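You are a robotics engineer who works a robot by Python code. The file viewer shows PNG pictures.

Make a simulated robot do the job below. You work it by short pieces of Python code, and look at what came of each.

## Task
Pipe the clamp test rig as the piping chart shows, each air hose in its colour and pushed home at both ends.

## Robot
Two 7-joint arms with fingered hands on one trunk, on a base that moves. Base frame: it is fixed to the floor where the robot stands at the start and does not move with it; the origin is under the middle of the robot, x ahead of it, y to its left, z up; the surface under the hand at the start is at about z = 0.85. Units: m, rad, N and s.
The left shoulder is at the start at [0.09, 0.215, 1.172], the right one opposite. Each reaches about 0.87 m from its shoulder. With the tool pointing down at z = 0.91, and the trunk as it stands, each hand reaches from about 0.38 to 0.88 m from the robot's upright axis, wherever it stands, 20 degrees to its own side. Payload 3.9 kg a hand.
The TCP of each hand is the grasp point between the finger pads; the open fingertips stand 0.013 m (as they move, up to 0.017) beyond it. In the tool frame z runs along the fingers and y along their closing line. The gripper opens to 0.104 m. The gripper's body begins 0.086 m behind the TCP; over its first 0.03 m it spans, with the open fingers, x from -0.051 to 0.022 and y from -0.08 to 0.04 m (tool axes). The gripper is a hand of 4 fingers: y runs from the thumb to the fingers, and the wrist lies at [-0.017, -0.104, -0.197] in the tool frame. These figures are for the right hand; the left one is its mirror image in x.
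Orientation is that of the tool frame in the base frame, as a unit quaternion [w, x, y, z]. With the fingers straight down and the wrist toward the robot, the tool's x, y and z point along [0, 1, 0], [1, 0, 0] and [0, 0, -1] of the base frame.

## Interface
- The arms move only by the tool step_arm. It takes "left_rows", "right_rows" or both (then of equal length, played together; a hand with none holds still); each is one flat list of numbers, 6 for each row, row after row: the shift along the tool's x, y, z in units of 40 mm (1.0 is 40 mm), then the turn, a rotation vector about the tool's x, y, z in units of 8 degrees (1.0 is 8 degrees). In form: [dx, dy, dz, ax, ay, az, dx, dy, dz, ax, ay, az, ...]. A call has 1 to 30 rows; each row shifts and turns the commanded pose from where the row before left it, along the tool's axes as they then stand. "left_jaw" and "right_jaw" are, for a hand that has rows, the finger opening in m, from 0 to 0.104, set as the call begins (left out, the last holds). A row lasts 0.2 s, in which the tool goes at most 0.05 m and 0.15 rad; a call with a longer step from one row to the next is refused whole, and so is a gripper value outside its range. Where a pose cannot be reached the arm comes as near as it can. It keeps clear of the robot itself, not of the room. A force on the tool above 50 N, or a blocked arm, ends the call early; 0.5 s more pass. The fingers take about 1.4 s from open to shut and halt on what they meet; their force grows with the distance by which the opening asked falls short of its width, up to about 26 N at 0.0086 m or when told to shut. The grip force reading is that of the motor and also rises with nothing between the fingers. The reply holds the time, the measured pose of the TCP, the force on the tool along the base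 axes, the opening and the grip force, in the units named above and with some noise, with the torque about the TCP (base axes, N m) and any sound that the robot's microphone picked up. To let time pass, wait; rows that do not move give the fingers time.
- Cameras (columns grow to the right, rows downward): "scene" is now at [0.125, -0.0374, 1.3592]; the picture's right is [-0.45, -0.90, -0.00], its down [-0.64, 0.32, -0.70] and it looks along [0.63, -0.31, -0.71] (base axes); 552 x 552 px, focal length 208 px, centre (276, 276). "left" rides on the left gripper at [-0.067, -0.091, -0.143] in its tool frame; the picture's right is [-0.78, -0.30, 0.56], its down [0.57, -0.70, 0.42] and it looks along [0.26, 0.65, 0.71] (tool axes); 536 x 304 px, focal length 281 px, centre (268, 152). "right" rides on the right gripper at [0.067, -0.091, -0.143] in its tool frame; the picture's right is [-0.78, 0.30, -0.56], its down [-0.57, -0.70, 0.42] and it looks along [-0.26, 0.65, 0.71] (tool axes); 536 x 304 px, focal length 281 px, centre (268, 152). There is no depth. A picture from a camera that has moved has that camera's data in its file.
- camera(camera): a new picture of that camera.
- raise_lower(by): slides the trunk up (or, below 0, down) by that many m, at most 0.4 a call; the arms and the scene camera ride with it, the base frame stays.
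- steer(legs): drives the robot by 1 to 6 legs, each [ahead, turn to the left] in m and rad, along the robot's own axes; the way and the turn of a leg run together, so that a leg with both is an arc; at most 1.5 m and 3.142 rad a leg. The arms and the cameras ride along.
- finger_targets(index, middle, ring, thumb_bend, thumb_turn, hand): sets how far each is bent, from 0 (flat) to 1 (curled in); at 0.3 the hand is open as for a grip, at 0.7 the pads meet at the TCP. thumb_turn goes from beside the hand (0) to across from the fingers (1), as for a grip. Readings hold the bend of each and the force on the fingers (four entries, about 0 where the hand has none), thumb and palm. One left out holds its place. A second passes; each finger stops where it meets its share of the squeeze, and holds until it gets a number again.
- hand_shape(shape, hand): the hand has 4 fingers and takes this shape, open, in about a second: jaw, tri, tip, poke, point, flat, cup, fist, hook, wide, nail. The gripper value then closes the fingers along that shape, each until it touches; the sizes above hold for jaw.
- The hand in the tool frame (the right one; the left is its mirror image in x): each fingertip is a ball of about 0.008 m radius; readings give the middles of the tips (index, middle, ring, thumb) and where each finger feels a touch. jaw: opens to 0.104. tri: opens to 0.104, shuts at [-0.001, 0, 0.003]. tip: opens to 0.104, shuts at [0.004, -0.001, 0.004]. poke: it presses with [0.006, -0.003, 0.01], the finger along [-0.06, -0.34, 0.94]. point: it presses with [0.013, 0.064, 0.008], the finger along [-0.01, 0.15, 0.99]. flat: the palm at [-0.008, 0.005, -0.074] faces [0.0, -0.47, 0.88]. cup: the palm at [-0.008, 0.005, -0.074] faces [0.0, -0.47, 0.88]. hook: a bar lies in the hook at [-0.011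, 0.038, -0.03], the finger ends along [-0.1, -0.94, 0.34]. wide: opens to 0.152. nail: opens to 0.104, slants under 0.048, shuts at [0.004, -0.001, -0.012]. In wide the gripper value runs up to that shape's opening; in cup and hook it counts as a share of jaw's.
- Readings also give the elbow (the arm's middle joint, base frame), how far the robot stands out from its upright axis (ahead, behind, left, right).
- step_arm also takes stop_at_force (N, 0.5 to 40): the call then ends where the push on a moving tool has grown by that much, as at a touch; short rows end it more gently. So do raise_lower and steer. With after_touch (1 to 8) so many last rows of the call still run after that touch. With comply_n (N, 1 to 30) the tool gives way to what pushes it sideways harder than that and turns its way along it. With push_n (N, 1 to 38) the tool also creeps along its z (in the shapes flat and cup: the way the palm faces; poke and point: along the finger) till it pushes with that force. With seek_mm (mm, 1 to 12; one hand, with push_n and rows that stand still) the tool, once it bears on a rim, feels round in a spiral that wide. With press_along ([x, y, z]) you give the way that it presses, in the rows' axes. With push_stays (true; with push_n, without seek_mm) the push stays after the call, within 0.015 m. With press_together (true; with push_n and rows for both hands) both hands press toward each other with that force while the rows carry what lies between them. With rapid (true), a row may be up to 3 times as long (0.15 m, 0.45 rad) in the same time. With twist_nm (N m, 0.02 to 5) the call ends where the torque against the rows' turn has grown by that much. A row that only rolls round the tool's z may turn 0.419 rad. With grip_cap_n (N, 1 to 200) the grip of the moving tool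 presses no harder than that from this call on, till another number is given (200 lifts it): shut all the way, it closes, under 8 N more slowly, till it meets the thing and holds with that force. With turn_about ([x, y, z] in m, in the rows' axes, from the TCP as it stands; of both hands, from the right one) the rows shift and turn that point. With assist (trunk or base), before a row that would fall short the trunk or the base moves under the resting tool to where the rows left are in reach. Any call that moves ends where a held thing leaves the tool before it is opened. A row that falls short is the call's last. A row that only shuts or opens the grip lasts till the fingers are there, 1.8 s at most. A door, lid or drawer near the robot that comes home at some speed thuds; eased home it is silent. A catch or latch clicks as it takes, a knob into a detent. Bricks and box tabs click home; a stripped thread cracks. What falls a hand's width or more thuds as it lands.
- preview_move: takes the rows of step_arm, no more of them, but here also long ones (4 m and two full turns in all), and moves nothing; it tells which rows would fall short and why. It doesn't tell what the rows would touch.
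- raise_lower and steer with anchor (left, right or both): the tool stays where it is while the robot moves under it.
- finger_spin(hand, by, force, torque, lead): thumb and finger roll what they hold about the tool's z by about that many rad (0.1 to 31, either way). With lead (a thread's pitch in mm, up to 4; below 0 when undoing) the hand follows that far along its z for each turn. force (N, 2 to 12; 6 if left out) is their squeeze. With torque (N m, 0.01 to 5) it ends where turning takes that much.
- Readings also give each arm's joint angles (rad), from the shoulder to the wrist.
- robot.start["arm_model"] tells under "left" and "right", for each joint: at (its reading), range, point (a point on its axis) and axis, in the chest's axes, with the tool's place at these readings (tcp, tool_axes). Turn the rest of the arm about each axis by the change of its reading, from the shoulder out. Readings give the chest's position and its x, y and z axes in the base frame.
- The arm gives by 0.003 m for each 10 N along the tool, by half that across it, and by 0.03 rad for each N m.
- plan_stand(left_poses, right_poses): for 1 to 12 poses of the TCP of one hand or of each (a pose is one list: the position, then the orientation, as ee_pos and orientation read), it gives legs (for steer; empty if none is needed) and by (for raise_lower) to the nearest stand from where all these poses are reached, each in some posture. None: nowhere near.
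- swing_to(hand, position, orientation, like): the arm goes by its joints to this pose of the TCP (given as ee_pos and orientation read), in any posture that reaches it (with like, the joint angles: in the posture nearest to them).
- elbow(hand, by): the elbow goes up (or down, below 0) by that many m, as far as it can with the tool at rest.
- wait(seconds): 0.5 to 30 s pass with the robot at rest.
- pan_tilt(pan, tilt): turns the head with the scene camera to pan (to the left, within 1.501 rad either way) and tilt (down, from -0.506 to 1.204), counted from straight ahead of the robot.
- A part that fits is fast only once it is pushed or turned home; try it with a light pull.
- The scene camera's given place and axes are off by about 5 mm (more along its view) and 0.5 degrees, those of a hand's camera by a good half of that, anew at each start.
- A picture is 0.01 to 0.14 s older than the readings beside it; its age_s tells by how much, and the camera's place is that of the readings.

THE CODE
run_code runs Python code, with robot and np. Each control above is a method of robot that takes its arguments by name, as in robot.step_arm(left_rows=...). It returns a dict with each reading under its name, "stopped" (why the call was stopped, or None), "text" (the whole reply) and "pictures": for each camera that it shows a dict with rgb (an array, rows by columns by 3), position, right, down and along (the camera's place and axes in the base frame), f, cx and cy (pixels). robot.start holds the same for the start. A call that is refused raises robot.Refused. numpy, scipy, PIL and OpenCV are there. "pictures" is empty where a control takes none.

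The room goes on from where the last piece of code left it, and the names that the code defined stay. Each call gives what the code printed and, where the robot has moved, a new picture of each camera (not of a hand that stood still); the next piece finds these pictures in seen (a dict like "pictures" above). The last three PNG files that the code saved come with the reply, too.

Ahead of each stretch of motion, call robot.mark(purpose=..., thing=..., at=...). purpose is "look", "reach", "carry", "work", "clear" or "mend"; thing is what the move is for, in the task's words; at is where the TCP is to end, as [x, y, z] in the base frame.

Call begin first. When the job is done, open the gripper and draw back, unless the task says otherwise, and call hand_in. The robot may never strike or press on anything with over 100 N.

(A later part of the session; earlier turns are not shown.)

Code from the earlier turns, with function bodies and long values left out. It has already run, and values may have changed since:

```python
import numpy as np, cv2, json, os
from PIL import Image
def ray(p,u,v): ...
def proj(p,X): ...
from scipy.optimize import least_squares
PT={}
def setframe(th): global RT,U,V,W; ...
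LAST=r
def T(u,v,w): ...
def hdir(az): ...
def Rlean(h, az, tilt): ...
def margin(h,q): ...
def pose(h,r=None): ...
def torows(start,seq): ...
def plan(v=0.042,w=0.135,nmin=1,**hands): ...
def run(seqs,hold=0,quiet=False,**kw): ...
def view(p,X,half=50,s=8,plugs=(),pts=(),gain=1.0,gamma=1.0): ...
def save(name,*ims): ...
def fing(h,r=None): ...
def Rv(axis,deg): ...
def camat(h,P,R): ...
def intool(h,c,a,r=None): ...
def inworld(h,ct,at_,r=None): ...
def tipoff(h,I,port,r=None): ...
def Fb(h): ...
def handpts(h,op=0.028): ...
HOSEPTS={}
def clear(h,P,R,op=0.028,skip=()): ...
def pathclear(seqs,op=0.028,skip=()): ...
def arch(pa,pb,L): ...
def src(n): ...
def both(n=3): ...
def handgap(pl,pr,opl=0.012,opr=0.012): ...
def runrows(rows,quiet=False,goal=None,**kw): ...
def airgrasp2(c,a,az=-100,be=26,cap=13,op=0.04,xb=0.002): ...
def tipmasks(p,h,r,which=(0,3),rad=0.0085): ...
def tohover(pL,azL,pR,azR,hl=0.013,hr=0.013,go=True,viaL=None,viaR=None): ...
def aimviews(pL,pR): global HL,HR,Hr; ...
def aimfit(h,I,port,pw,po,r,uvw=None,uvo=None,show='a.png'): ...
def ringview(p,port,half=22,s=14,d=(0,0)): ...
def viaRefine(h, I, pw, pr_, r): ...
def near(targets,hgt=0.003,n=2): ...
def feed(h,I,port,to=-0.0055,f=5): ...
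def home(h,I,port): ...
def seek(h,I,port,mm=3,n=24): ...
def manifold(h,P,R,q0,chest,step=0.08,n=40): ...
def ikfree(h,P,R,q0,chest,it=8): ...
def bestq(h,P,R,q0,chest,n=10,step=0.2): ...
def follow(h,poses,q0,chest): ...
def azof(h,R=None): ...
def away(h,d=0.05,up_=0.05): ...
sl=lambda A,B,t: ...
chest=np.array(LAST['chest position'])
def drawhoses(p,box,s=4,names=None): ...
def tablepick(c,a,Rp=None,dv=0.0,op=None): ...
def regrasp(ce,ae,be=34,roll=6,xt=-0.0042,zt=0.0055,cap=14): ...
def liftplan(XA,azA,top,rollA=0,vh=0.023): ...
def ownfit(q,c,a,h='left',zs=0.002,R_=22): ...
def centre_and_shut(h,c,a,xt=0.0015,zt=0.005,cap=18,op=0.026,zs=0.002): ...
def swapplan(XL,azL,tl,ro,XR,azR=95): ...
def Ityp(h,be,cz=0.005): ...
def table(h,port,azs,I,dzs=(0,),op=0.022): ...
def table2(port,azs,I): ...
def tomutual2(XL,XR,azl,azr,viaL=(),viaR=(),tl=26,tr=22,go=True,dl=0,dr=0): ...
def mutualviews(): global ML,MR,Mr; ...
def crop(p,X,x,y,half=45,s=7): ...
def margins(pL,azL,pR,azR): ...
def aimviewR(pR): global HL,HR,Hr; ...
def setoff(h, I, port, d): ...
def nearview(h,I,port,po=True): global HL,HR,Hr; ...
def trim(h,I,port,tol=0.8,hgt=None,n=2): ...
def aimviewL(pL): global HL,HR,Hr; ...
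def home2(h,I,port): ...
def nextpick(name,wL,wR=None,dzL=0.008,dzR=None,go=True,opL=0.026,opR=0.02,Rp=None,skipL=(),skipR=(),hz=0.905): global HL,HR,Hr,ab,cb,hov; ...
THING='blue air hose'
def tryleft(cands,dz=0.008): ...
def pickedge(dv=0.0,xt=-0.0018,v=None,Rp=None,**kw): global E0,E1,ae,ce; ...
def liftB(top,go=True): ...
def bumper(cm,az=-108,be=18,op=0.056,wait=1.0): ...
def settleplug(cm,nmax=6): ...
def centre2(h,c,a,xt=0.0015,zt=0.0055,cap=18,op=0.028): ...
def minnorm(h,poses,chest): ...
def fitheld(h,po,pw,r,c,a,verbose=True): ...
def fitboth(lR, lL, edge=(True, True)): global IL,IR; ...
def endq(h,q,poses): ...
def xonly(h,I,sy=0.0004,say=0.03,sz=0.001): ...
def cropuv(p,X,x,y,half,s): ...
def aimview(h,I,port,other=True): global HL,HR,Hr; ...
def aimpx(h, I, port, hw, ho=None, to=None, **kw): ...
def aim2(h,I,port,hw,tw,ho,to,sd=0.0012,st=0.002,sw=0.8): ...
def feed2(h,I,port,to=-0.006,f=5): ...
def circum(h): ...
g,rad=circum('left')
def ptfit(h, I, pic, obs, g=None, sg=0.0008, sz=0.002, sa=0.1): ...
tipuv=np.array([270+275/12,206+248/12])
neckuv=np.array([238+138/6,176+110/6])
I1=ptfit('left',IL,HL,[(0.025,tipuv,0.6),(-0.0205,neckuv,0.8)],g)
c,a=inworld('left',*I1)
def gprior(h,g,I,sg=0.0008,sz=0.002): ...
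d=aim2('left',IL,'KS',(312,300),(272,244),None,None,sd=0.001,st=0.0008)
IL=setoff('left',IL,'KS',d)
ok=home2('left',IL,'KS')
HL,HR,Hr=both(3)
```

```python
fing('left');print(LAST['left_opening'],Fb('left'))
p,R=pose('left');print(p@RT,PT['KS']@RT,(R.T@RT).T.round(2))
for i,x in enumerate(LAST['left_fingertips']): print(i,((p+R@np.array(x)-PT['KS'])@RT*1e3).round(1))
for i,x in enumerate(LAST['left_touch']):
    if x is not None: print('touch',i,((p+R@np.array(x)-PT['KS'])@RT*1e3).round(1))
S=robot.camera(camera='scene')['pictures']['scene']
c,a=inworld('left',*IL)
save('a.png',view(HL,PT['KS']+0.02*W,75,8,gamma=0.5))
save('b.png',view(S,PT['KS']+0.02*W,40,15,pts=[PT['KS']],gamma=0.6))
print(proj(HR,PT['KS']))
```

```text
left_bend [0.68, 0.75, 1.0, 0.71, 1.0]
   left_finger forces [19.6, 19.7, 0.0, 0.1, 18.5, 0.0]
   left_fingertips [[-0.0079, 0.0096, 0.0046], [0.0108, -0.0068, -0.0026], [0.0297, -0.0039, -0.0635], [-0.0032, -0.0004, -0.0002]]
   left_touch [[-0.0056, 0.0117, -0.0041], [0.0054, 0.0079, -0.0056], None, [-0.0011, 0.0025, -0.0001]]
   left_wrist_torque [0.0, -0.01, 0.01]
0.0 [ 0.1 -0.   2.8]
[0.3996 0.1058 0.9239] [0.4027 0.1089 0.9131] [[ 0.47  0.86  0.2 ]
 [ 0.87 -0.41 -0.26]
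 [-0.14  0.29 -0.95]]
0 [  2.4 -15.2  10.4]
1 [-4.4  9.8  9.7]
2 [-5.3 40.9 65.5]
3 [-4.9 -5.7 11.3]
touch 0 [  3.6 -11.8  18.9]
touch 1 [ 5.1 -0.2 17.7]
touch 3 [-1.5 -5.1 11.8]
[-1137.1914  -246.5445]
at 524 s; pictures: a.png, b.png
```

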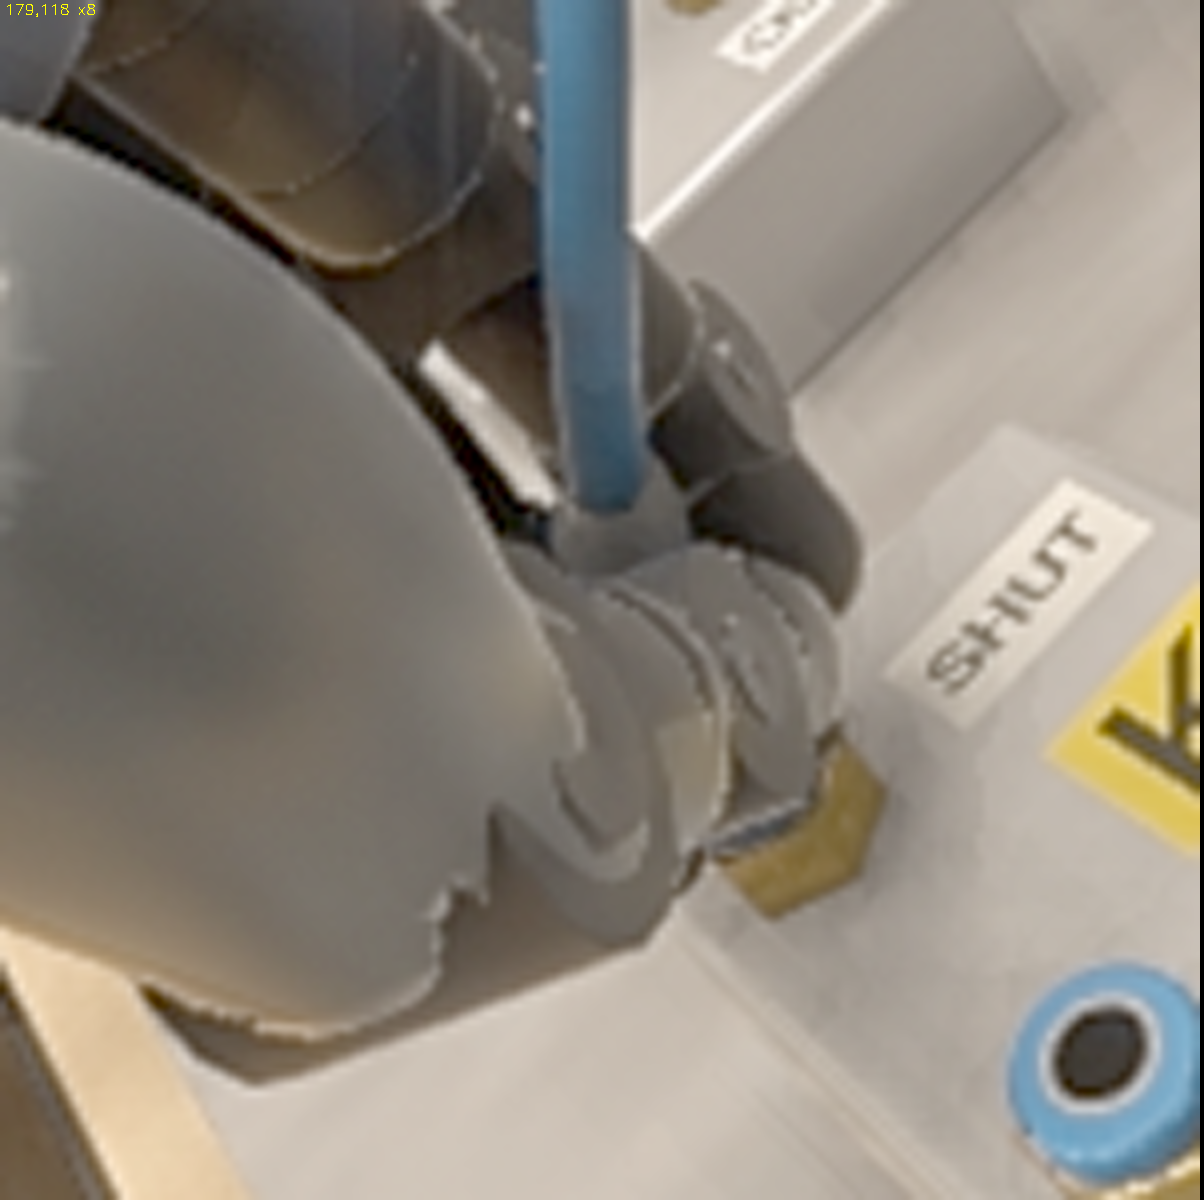

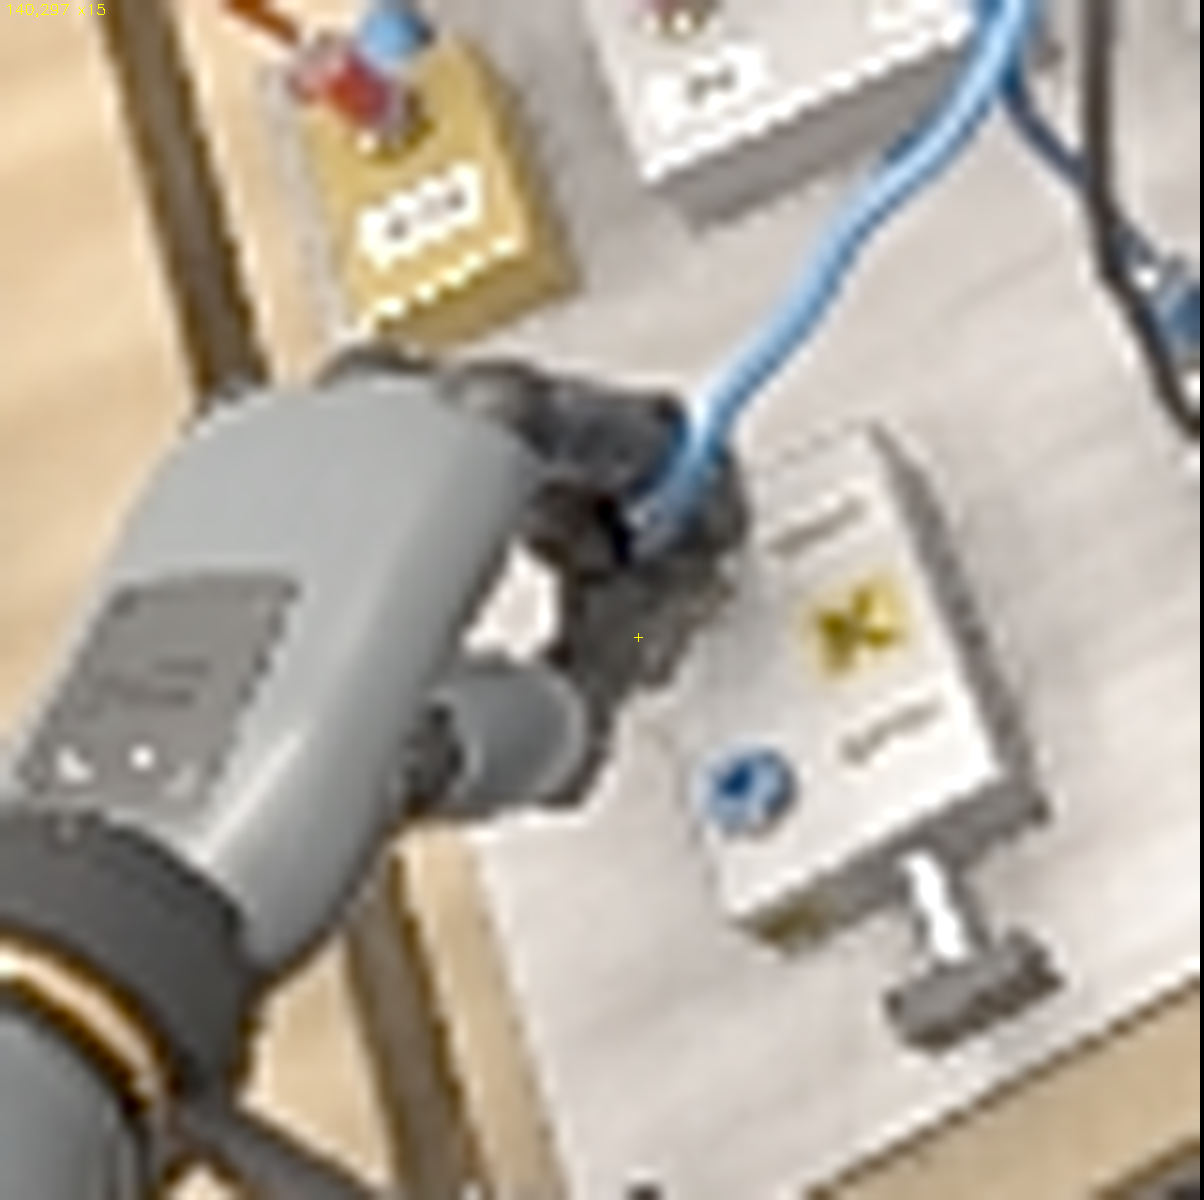

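```python
HOSEPTS['2A-KS']=arch('2A','KS',0.47)
def segd(A,B,Y):
    d=B-A;t=np.clip((Y-A)@d/(d@d),0,1);return np.linalg.norm(Y-(A+np.outer(t,d)),axis=1)
def viewscore(P,R,X,h='right',op=0.02):
    cam=camat(h,P,R);uv=[proj(cam,x) for x in X];o=cam['position']
    if any((x-o)@cam['along']<0.1 for x in X): return None
    if any(not(12<u[0]<524 and 12<u[1]<292) for u in uv): return None
    N,S=handpts(h,op);k=np.array([n!='camera' for n in N]);Y=P+S[k,:3]@R.T
    occ=min((segd(o,x,Y)-S[k,3]).min() for x in X)
    hs=min(segd(o,x+(o-x)*0.15,H).min()-0.006 for x in X for kk,H in HOSEPTS.items() if kk!='2A-KS')
    return occ,hs,uv
rng=np.random.default_rng(0);X=[PT['KS'],PT['KS']+0.05*W];cands=[];pl=pose('left');q0=np.array(LAST['right_joint angles'])
import time;t0=time.time()
for i in range(60000):
    az=rng.uniform(95,160);ti=rng.uniform(5,60);ro=rng.uniform(-35,35)
    R=Rv(hdir(az),ro)@Rlean('right',az,ti);P=T(rng.uniform(0.28,0.46),rng.uniform(-0.2,0.02),rng.uniform(0.94,1.1))
    o=camat('right',P,R)['position'];d=(o-PT['KS'])@RT;dist=np.linalg.norm(d);el=np.rad2deg(np.arcsin(d[2]/dist));a_=np.rad2deg(np.arctan2(d[1],d[0]))
    if dist>0.40 or el>32 or not(-125<a_<-85): continue
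    s=viewscore(P,R,X)
    if s is None or s[0]<0.006 or s[1]<0.003: continue
    cl=clear('right',P,R,0.02)[0]
    if cl[0]<18: continue
    cands.append((dist,az,ti,ro,P,R,el,a_,cl,s))
print(len(cands),time.time()-t0)
cands.sort(key=lambda c:c[0])
for c_ in cands[:40]:
    q=bestq('right',c_[4],c_[5],q0,chest,3,0.15)
    print(round(c_[0],3),np.round(c_[1:4]),(c_[4]@RT).round(3),round(c_[6]),round(c_[7]),c_[8],np.round(c_[9][2][0]),handgap(pl,(c_[4],c_[5]))[0],None if q is None else round(float(margin('right',q)),2))
```

```text
1093 26.07605242729187
0.239 [101.  23. -30.] [ 0.445 -0.041  0.949] 31 -124 (27, 'L', 'thumb') [ 27. 173.] 112 0.73
0.239 [125.   5. -28.] [ 0.451 -0.035  0.941] 28 -121 (23, 'L', 'thumb') [82. 96.] 103 0.72
0.247 [115.  16. -35.] [ 0.447 -0.029  0.963] 30 -123 (29, '1B-LO', 'palm') [ 61. 167.] 99 0.73
0.247 [121.  19. -27.] [ 0.445 -0.021  0.943] 31 -118 (22, 'L', 'thumb') [104. 144.] 88 0.73
0.25 [115.  23. -33.] [ 0.44  -0.026  0.943] 26 -121 (20, 'L', 'thumb') [ 93. 159.] 93 0.8
0.257 [109.  31. -34.] [ 0.446 -0.028  0.954] 27 -118 (26, 'LS', 'thumb') [ 81. 195.] 98 0.82
0.262 [ 99.  38. -29.] [ 0.441 -0.037  0.953] 29 -119 (27, 'LS', 'thumb') [ 70. 213.] 108 0.77
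0.263 [118.  15. -31.] [ 0.425 -0.037  0.954] 28 -125 (26, 'LS', 'thumb') [101. 142.] 99 0.66
0.266 [106.  26. -30.] [ 0.442 -0.048  0.961] 31 -120 (34, '1B-LO', 'ring') [ 52. 182.] 117 0.69
0.266 [108.  19. -32.] [ 0.433 -0.062  0.953] 27 -123 (34, 'L', 'thumb') [ 43. 140.] 127 0.68
0.267 [105.  19. -35.] [ 0.426 -0.071  0.945] 23 -125 (26, 'MS', 'thumb') [ 33. 129.] 136 0.72
0.276 [110.  19. -31.] [ 0.442 -0.062  0.971] 31 -120 (33, '1B-LO', 'ring') [ 37. 160.] 131 0.63
0.276 [101.  46. -35.] [ 0.438 -0.024  0.981] 29 -118 (19, '1A-LS', 'thumb') [106. 264.] 97 0.8
0.277 [113.  26. -34.] [ 0.433 -0.035  0.976] 31 -120 (30, '1A-LS', 'thumb') [ 91. 198.] 102 0.68
0.278 [155.   6. -30.] [ 0.443 -0.02   0.946] 24 -107 (21, '1B-LO', 'palm') [172. 125.] 82 0.87
0.282 [153.  12. -34.] [ 0.438 -0.012  0.955] 24 -106 (18, '1A-LS', 'index') [175. 154.] 75 0.92
0.287 [110.  14. -32.] [ 0.433 -0.094  0.956] 25 -120 (24, 'MS', 'thumb') [ 13. 106.] 159 0.64
0.288 [120.  20. -31.] [ 0.423 -0.056  0.952] 26 -119 (32, 'L', 'thumb') [105. 138.] 118 0.68
0.29 [106.  18. -28.] [ 0.432 -0.083  0.973] 32 -121 (37, '1B-LO', 'middle') [ 20. 146.] 150 0.54
0.291 [112.  17. -35.] [ 0.422 -0.073  0.969] 26 -123 (42, 'MS', 'thumb') [ 56. 146.] 137 0.63
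0.291 [128.   7. -32.] [ 0.437 -0.069  0.963] 26 -117 (34, '1B-LO', 'ring') [ 84. 108.] 133 0.65
0.292 [117.  33. -30.] [ 0.423 -0.034  0.969] 29 -116 (22, '1A-LS', 'index') [131. 195.] 98 0.69
0.292 [ 99.  27. -29.] [ 0.416 -0.081  0.964] 29 -124 (38, 'MS', 'thumb') [ 35. 170.] 146 0.58
0.293 [120.  24. -31.] [ 0.414 -0.056  0.942] 23 -119 (23, 'L', 'thumb') [123. 138.] 116 0.71
0.293 [ 95.  48. -33.] [ 0.431 -0.047  0.984] 29 -118 (34, '1A-LS', 'thumb') [ 91. 267.] 119 0.73
0.294 [120.  12. -29.] [ 0.424 -0.076  0.959] 27 -120 (33, 'MS', 'thumb') [ 80. 111.] 138 0.59
0.294 [118.  23. -27.] [ 0.43  -0.055  0.97 ] 31 -117 (31, '1B-LO', 'ring') [ 96. 161.] 119 0.6
0.294 [125.  12. -18.] [ 0.412 -0.07   0.944] 30 -119 (27, 'MS', 'thumb') [130.  85.] 129 0.52
0.295 [104.  30. -28.] [ 0.437 -0.077  0.964] 30 -116 (32, '1B-LO', 'middle') [ 40. 179.] 145 0.64
0.297 [122.   8. -32.] [ 0.419 -0.073  0.973] 27 -123 (44, 'MS', 'thumb') [ 80. 118.] 136 0.55
0.297 [126.  14. -34.] [ 0.425 -0.048  0.989] 30 -120 (27, '1A-LS', 'index') [ 99. 168.] 113 0.59
0.301 [127.  16. -25.] [ 0.418 -0.054  0.968] 31 -118 (30, '1A-LS', 'index') [129. 135.] 115 0.55
0.301 [119.  11. -35.] [ 0.445 -0.086  0.986] 28 -117 (25, '1B-LO', 'middle') [ 24. 136.] 154 0.61
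0.301 [109.  26. -17.] [ 0.409 -0.079  0.947] 31 -118 (27, 'MS', 'thumb') [ 90. 124.] 140 0.52
0.306 [132.  20. -24.] [ 0.4   -0.052  0.945] 26 -117 (18, 'LS', 'index') [173. 123.] 111 0.61
0.308 [ 95.  55. -34.] [ 0.41  -0.048  0.981] 25 -120 (28, '1A-LS', 'index') [128. 261.] 118 0.76
0.309 [ 97.  53. -15.] [ 0.389 -0.045  0.952] 29 -119 (22, '1A-LS', 'index') [153. 203.] 111 0.61
0.311 [121.   9. -29.] [ 0.407 -0.084  0.975] 28 -124 (42, 'MS', 'thumb') [ 87. 112.] 146 0.49
0.311 [ 95.  51. -34.] [ 0.406 -0.042  0.999] 29 -123 (20, '1A-LS', 'index') [131. 273.] 116 0.66
0.312 [108.  39. -11.] [ 0.361 -0.047  0.942] 31 -123 (21, 'LO', 'index') [173. 138.] 115 0.48
at 524 s; pictures: none, as the robot has not moved
```

```python
best=[]
for u in (0.41,0.42,0.43):
  for v in (-0.09,-0.105):
    for z in (0.97,0.985):
      for az in (112,120,128):
        for ro in(-22,-28):
          R=Rv(hdir(az),ro)@Rlean('right',az,18);P=T(u,v,z);s=viewscore(P,R,X)
          if s is None: continue
          d=(camat('right',P,R)['position']-PT['KS'])@RT
          best.append((round(min(s[1],0.012)*1e3),clear('right',P,R,0.02)[0],u,v,z,az,ro,round(float(np.linalg.norm(d)),3),round(np.rad2deg(np.arctan2(d[1],d[0]))),round(np.rad2deg(np.arcsin(d[2]/np.linalg.norm(d)))),np.round(s[2][0]).tolist()))
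best=[b for b in best if b[0]>=6 and b[1][0]>=34];best.sort(key=lambda b:b[7])
for b in best[:12]: print(b)
```

```text
(7, (38, 'MS', 'thumb'), 0.43, -0.09, 0.97, 112, -28, 0.304, -118, 29, [43.0, 133.0])
(11, (36, 'MS', 'thumb'), 0.42, -0.09, 0.97, 112, -28, 0.308, -120, 29, [56.0, 132.0])
(9, (37, 'MS', 'thumb'), 0.42, -0.09, 0.97, 112, -22, 0.309, -119, 32, [62.0, 124.0])
(8, (35, '1B-LO', 'middle'), 0.43, -0.09, 0.985, 112, -28, 0.311, -118, 32, [41.0, 148.0])
(12, (38, 'MS', 'thumb'), 0.41, -0.09, 0.97, 112, -22, 0.313, -120, 32, [74.0, 122.0])
(12, (36, 'MS', 'thumb'), 0.41, -0.09, 0.97, 112, -28, 0.313, -122, 28, [68.0, 131.0])
(11, (44, '1B-LO', 'middle'), 0.42, -0.09, 0.985, 112, -28, 0.316, -120, 31, [54.0, 146.0])
(9, (41, '1B-LO', 'middle'), 0.42, -0.09, 0.985, 112, -22, 0.317, -119, 34, [61.0, 138.0])
(12, (51, 'MS', 'thumb'), 0.41, -0.09, 0.985, 112, -28, 0.32, -122, 31, [66.0, 145.0])
(12, (51, '1B-LO', 'middle'), 0.41, -0.09, 0.985, 112, -22, 0.321, -120, 34, [73.0, 136.0])
(9, (35, 'MS', 'thumb'), 0.41, -0.105, 0.97, 112, -22, 0.324, -119, 30, [65.0, 114.0])
(6, (37, 'MS', 'thumb'), 0.41, -0.09, 0.97, 120, -22, 0.325, -117, 30, [104.0, 118.0])
at 524 s; pictures: none, as the robot has not moved
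```

```python
Rw=Rv(hdir(114),-25)@Rlean('right',114,18);Pw=T(0.415,-0.092,0.98)
p0,R0=pose('right')
wR=away('right',0.045,0.06)+[(T(0.48,-0.20,1.0),sl(R0,Rw,0.5)),(Pw,Rw)]
sq=plan(right=wR);pathclear(sq,0.02,skip=('2A','2A-KS'));print([clear('right',P,R,0.02,('2A','2A-KS'))[0] for P,R in sq['right']])
rows={'right':torows(pose('right'),[pose('right')]+sq['right'])}
r=robot.preview_move(right_rows=[float(v) for v in rows['right']]);print(len(rows['right'])//6,r['text'].split('\n')[0])
if 'every row' in r['text']:
    robot.mark(purpose="mend",thing=THING,at=[float(x) for x in Pw])
    runrows(rows,goal={'right':(Pw,Rw)},right_jaw=0.02)
    HL,HR,Hr=both(4);fing('left');print(Fb('left'))
    save('a.png',view(HR,PT['KS']+0.015*W,45,12,pts=[PT['KS']],gamma=0.6))
```

```text
clearance right [((25, 'manifold', 'thumb'), 0), ((39, '1B-LO', 'index'), 6), ((39, '3A', 'thumb'), 1)]
[(25, 'manifold', 'thumb'), (39, '3A', 'thumb'), (59, 'chart', 'middle'), (64, '3B', 'thumb'), (68, '1B-LO', 'index'), (44, '1B-LO', 'index'), (39, '1B-LO', 'index'), (43, '1B-LO', 'middle'), (46, 'MS', 'thumb')]
10 every row is in reach
t 527.4 stopped None
  right pinch [ 0.4158 -0.0866  0.977 ] F [0.5, -0.4, 1.1] open 0.0204 grip 0.1 q [0.199, 0.871, -1.054, 2.115, 0.054, -0.346, 0.892]
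  > right joints allow a turn about the tool's z of: [1.745, -5.411]
  err right [ 1.9  0.5 -0.9] mm 0.44 deg
   left_bend [0.68, 0.75, 1.0, 0.71, 1.0]
   left_finger forces [19.4, 19.7, 0.0, 0.0, 19.4, 0.0]
   left_fingertips [[-0.0079, 0.0096, 0.0046], [0.0108, -0.0068, -0.0026], [0.0297, -0.0039, -0.0635], [-0.0032, -0.0004, -0.0002]]
   left_touch [[-0.0063, 0.0129, -0.0034], [0.0059, 0.0087, -0.0059], None, [-0.0014, 0.0035, -0.0001]]
   left_wrist_torque [0.0, 0.05, -0.02]
[-0.5 -0.2  4. ]
at 527 s; pictures: scene, right, a.png
```

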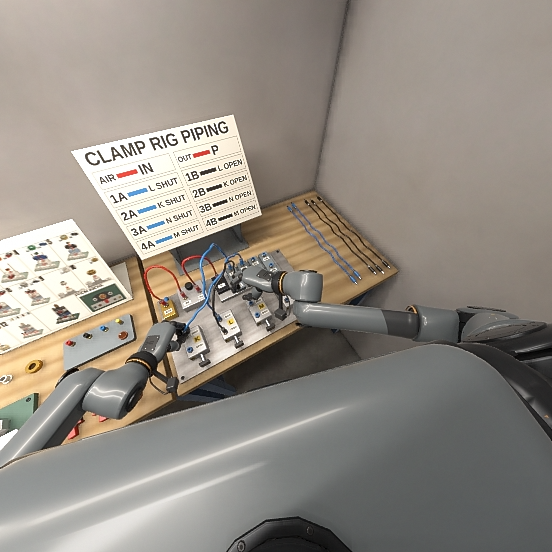

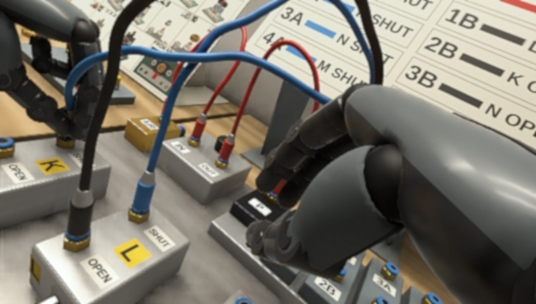

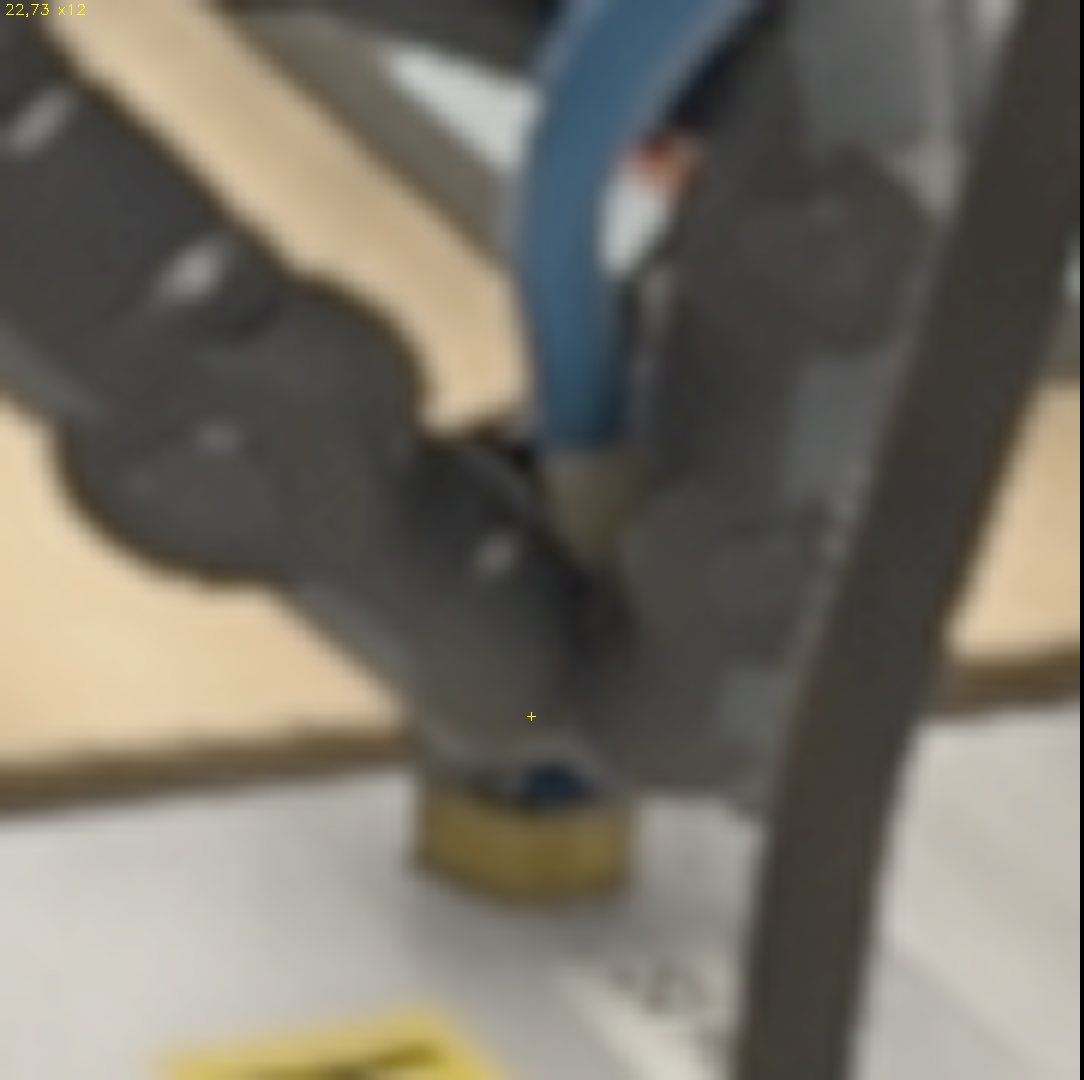

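```python
def tri(obs,x0):
    s=least_squares(lambda x:np.concatenate([proj(p,x)-uv for p,uv in obs]),x0,x_scale=1e-3);return s.x,s.fun.round(1)
nR=np.array([22+580/12,73+447/12]);nL=np.array([179+607/8,118+487/8])
# collar offsets in each picture: hex centre
Xn,res_=tri([(HR,nR),(HL,nL)],PT['KS']+0.03*W);print(((Xn-PT['KS'])@RT*1e3).round(1),res_)
p,R=pose('left');print('neck in tool',(R.T@(Xn-p)).round(4));print(circum('left'),((p+R@circum('left')[0]-PT['KS'])@RT*1e3).round(1))
save('a.png',view(HL,PT['KS']+0.02*W,50,8,pts=[Xn,PT['KS']],gamma=0.5))
save('b.png',np.array(Image.fromarray(HR['rgb'].astype(np.uint8)).resize((1072,608),Image.BICUBIC)))
```

```text
[-1.7 -6.  28.2] [ 0.7 -1.2  0.8  0.6]
neck in tool [-0.0043  0.0074 -0.0154]
(array([-0.0005,  0.01  , -0.0031]), np.float64(0.006513666042882019)) [ 4.8 -6.9 16.8]
at 527 s; pictures: a.png, b.png
```

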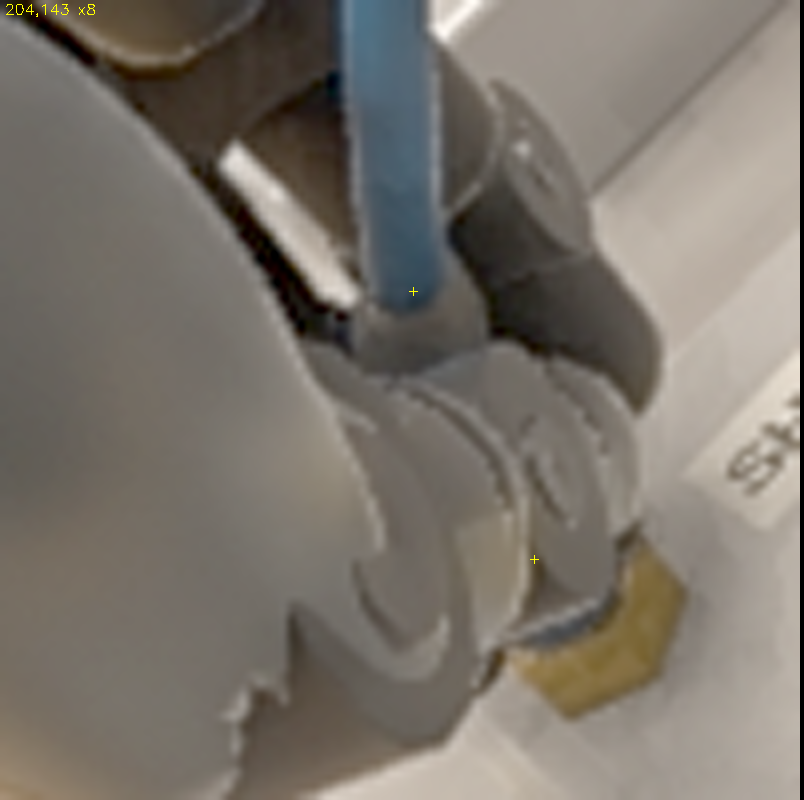

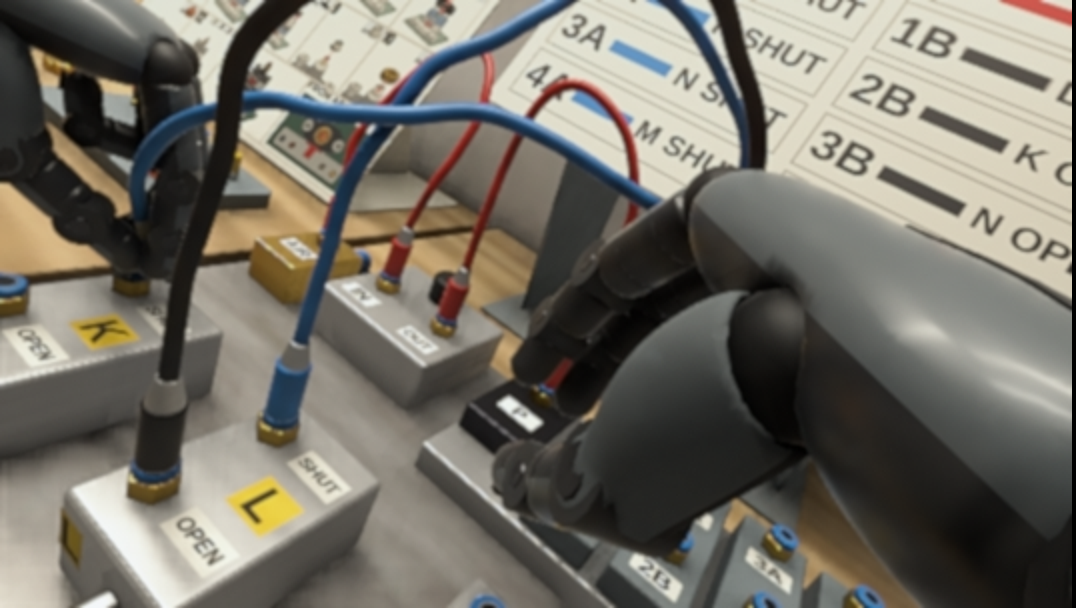

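```python
p,R=pose('left');tgt=(p+0.024*W,R)
robot.mark(purpose="mend",thing=THING,at=[float(x) for x in tgt[0]])
run(plan(left=[tgt],v=0.012),left_jaw=0.0,grip_cap_n=18);fing('left')
HL,HR,Hr=both(4)
p,R=pose('left')
save('a.png',view(HR,p-0.005*W,45,12,pts=[PT['KS']],gamma=0.6))
save('b.png',view(HL,p-0.005*W,50,8,pts=[PT['KS']],gamma=0.5))
```

```text
t 528.6 stopped None
  left pinch [0.3995 0.1016 0.9436] F [-0.4, -0.1, -0.3] open 0.0 grip 17.9 q [-0.682, 0.993, -0.086, 2.288, -2.672, 0.382, -2.655]
  > left joints allow a turn about the tool's z of: [0.524, -0.349]
  err left [ 0.9  0.3 -1.4] mm 0.27 deg
   left_bend [0.68, 0.75, 1.0, 0.73, 1.0]
   left_finger forces [19.4, 19.7, 0.0, 0.1, 13.5, 0.0]
   left_fingertips [[-0.0079, 0.0096, 0.0046], [0.0108, -0.0068, -0.0026], [0.0297, -0.0039, -0.0635], [-0.0032, -0.0004, -0.0002]]
   left_touch [[-0.0061, 0.0122, -0.004], [0.0056, 0.0077, -0.0055], None, [-0.0005, 0.0034, -0.0023]]
   left_wrist_torque [0.01, 0.01, -0.03]
at 529 s; pictures: scene, left, a.png, b.png
```

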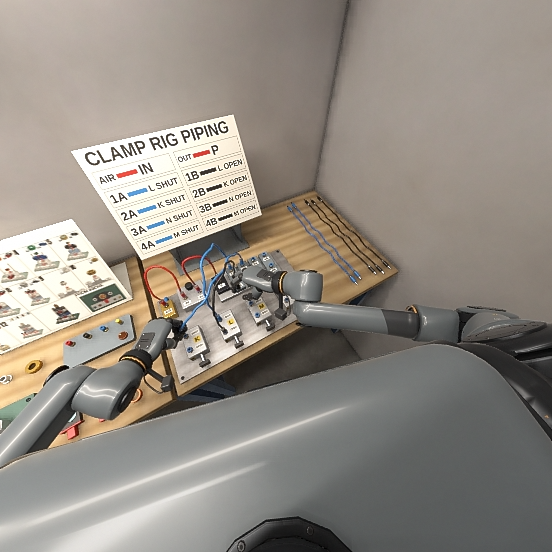

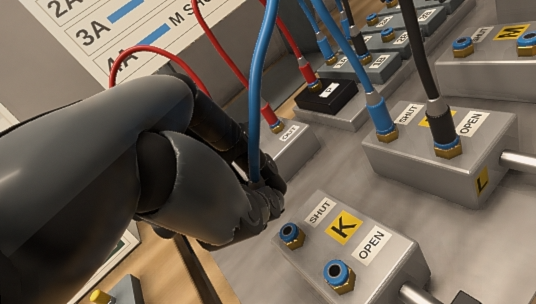

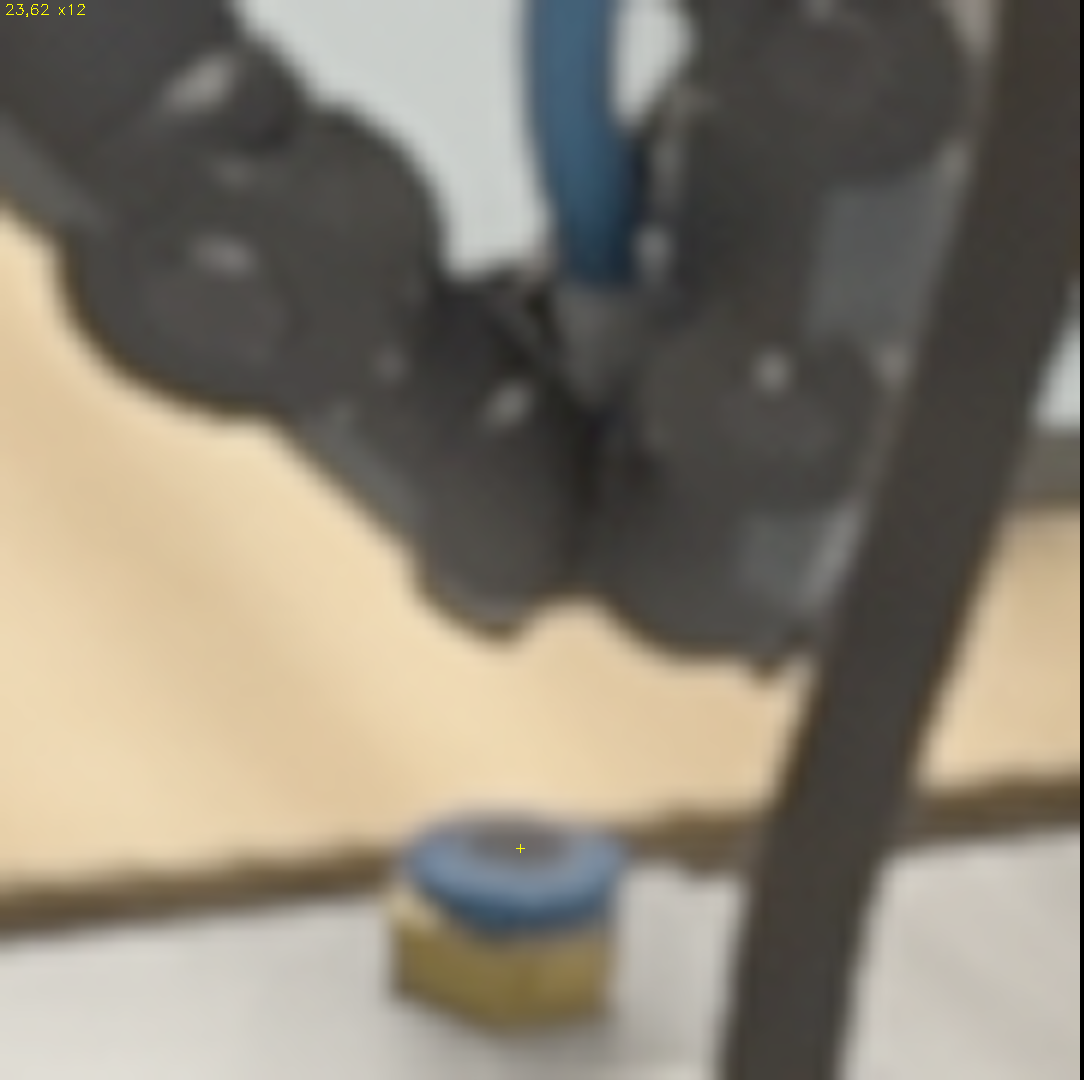

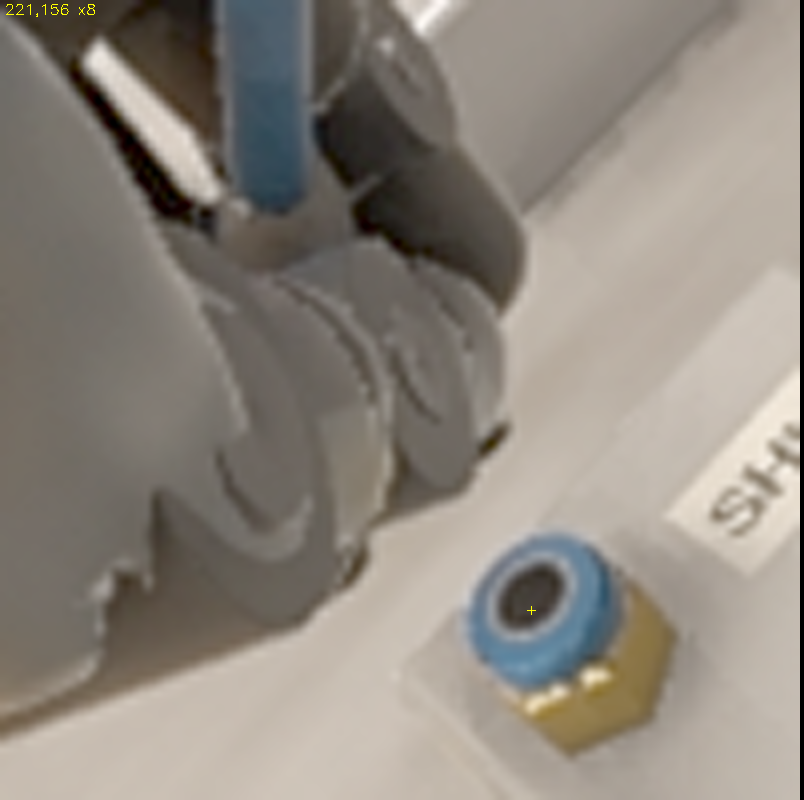

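```python
p,R=pose('left')
nR=np.array([23+593/12,62+280/12]);nL=np.array([221+272/8,156+185/8]);tR=np.array([23+765/12,62+650/12])
Xn,res_=tri([(HR,nR),(HL,nL)],p+0.015*W);print('neck in tool',(R.T@(Xn-p)).round(4),res_)
from scipy.optimize import brentq
d=ray(HR,tR) if 'ray' in globals() else None
o=HR['position'];dv=HR['right']*(tR[0]-HR['cx'])/HR['f']+HR['down']*(tR[1]-HR['cy'])/HR['f']+HR['along'];dv/=np.linalg.norm(dv)
b=(Xn-o)@dv;disc=0.0455**2-(np.linalg.norm(Xn-o)**2-b*b);print(disc)
for s in(1,-1):
    Xt=o+dv*(b+s*np.sqrt(disc));a=(Xt-Xn)/0.0455;print(s,'a tool',(R.T@a).round(3),'bench',(a@RT).round(2),'tip',((Xt-PT['KS'])@RT*1e3).round(1))
print(circum('left'))
Xt=o+dv*(b+np.sqrt(disc));a=(Xt-Xn)/0.0455;c=Xn+0.0205*a
save('a.png',view(HR,p-0.005*W,45,7,[(c,a)],pts=[PT['KS']],gamma=0.45),view(HL,p-0.005*W,45,7,[(c,a)],pts=[PT['KS']],gamma=0.5))
save('b.png',view(HR,p-0.005*W,30,18,gamma=0.35))
```

```text
neck in tool [-0.0054  0.0065 -0.0165] [ 0.8 -1.2  0.8  0.7]
Traceback (most recent call last):
  File "code222", line 5, in <module>
    d=ray(HR,tR) if 'ray' in globals() else None
      ~~~^^^^^^^
TypeError: ray() missing 1 required positional argument: 'v'
at 529 s; pictures: none, as the robot has not moved
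```

```python
o=HR['position'];dv=HR['right']*(tR[0]-HR['cx'])/HR['f']+HR['down']*(tR[1]-HR['cy'])/HR['f']+HR['along'];dv/=np.linalg.norm(dv)
b=(Xn-o)@dv;disc=0.0455**2-(np.linalg.norm(Xn-o)**2-b*b);print(disc)
for s in(1,-1):
    Xt=o+dv*(b+s*np.sqrt(disc));a=(Xt-Xn)/0.0455;print(s,'a tool',(R.T@a).round(3),'bench',(a@RT).round(2),'tip',((Xt-PT['KS'])@RT*1e3).round(1))
print(circum('left'))
Xt=o+dv*(b+np.sqrt(disc));a=(Xt-Xn)/0.0455;c=Xn+0.0205*a
save('a.png',view(HR,p-0.005*W,45,7,[(c,a)],pts=[PT['KS']],gamma=0.45),view(HL,p-0.005*W,45,7,[(c,a)],pts=[PT['KS']],gamma=0.5))
save('b.png',view(HR,p-0.005*W,30,18,gamma=0.35))
```

```text
0.0013126267145788144
1 a tool [0.545 0.055 0.836] bench [ 0.47  0.24 -0.85] tip [19.   4.9 12.9]
-1 a tool [-0.948  0.136  0.288] bench [-0.26 -0.96 -0.1 ] tip [-14.1 -49.7  47.2]
(array([-0.0004,  0.0097, -0.0039]), np.float64(0.006274789658129768))
at 529 s; pictures: a.png, b.png
```

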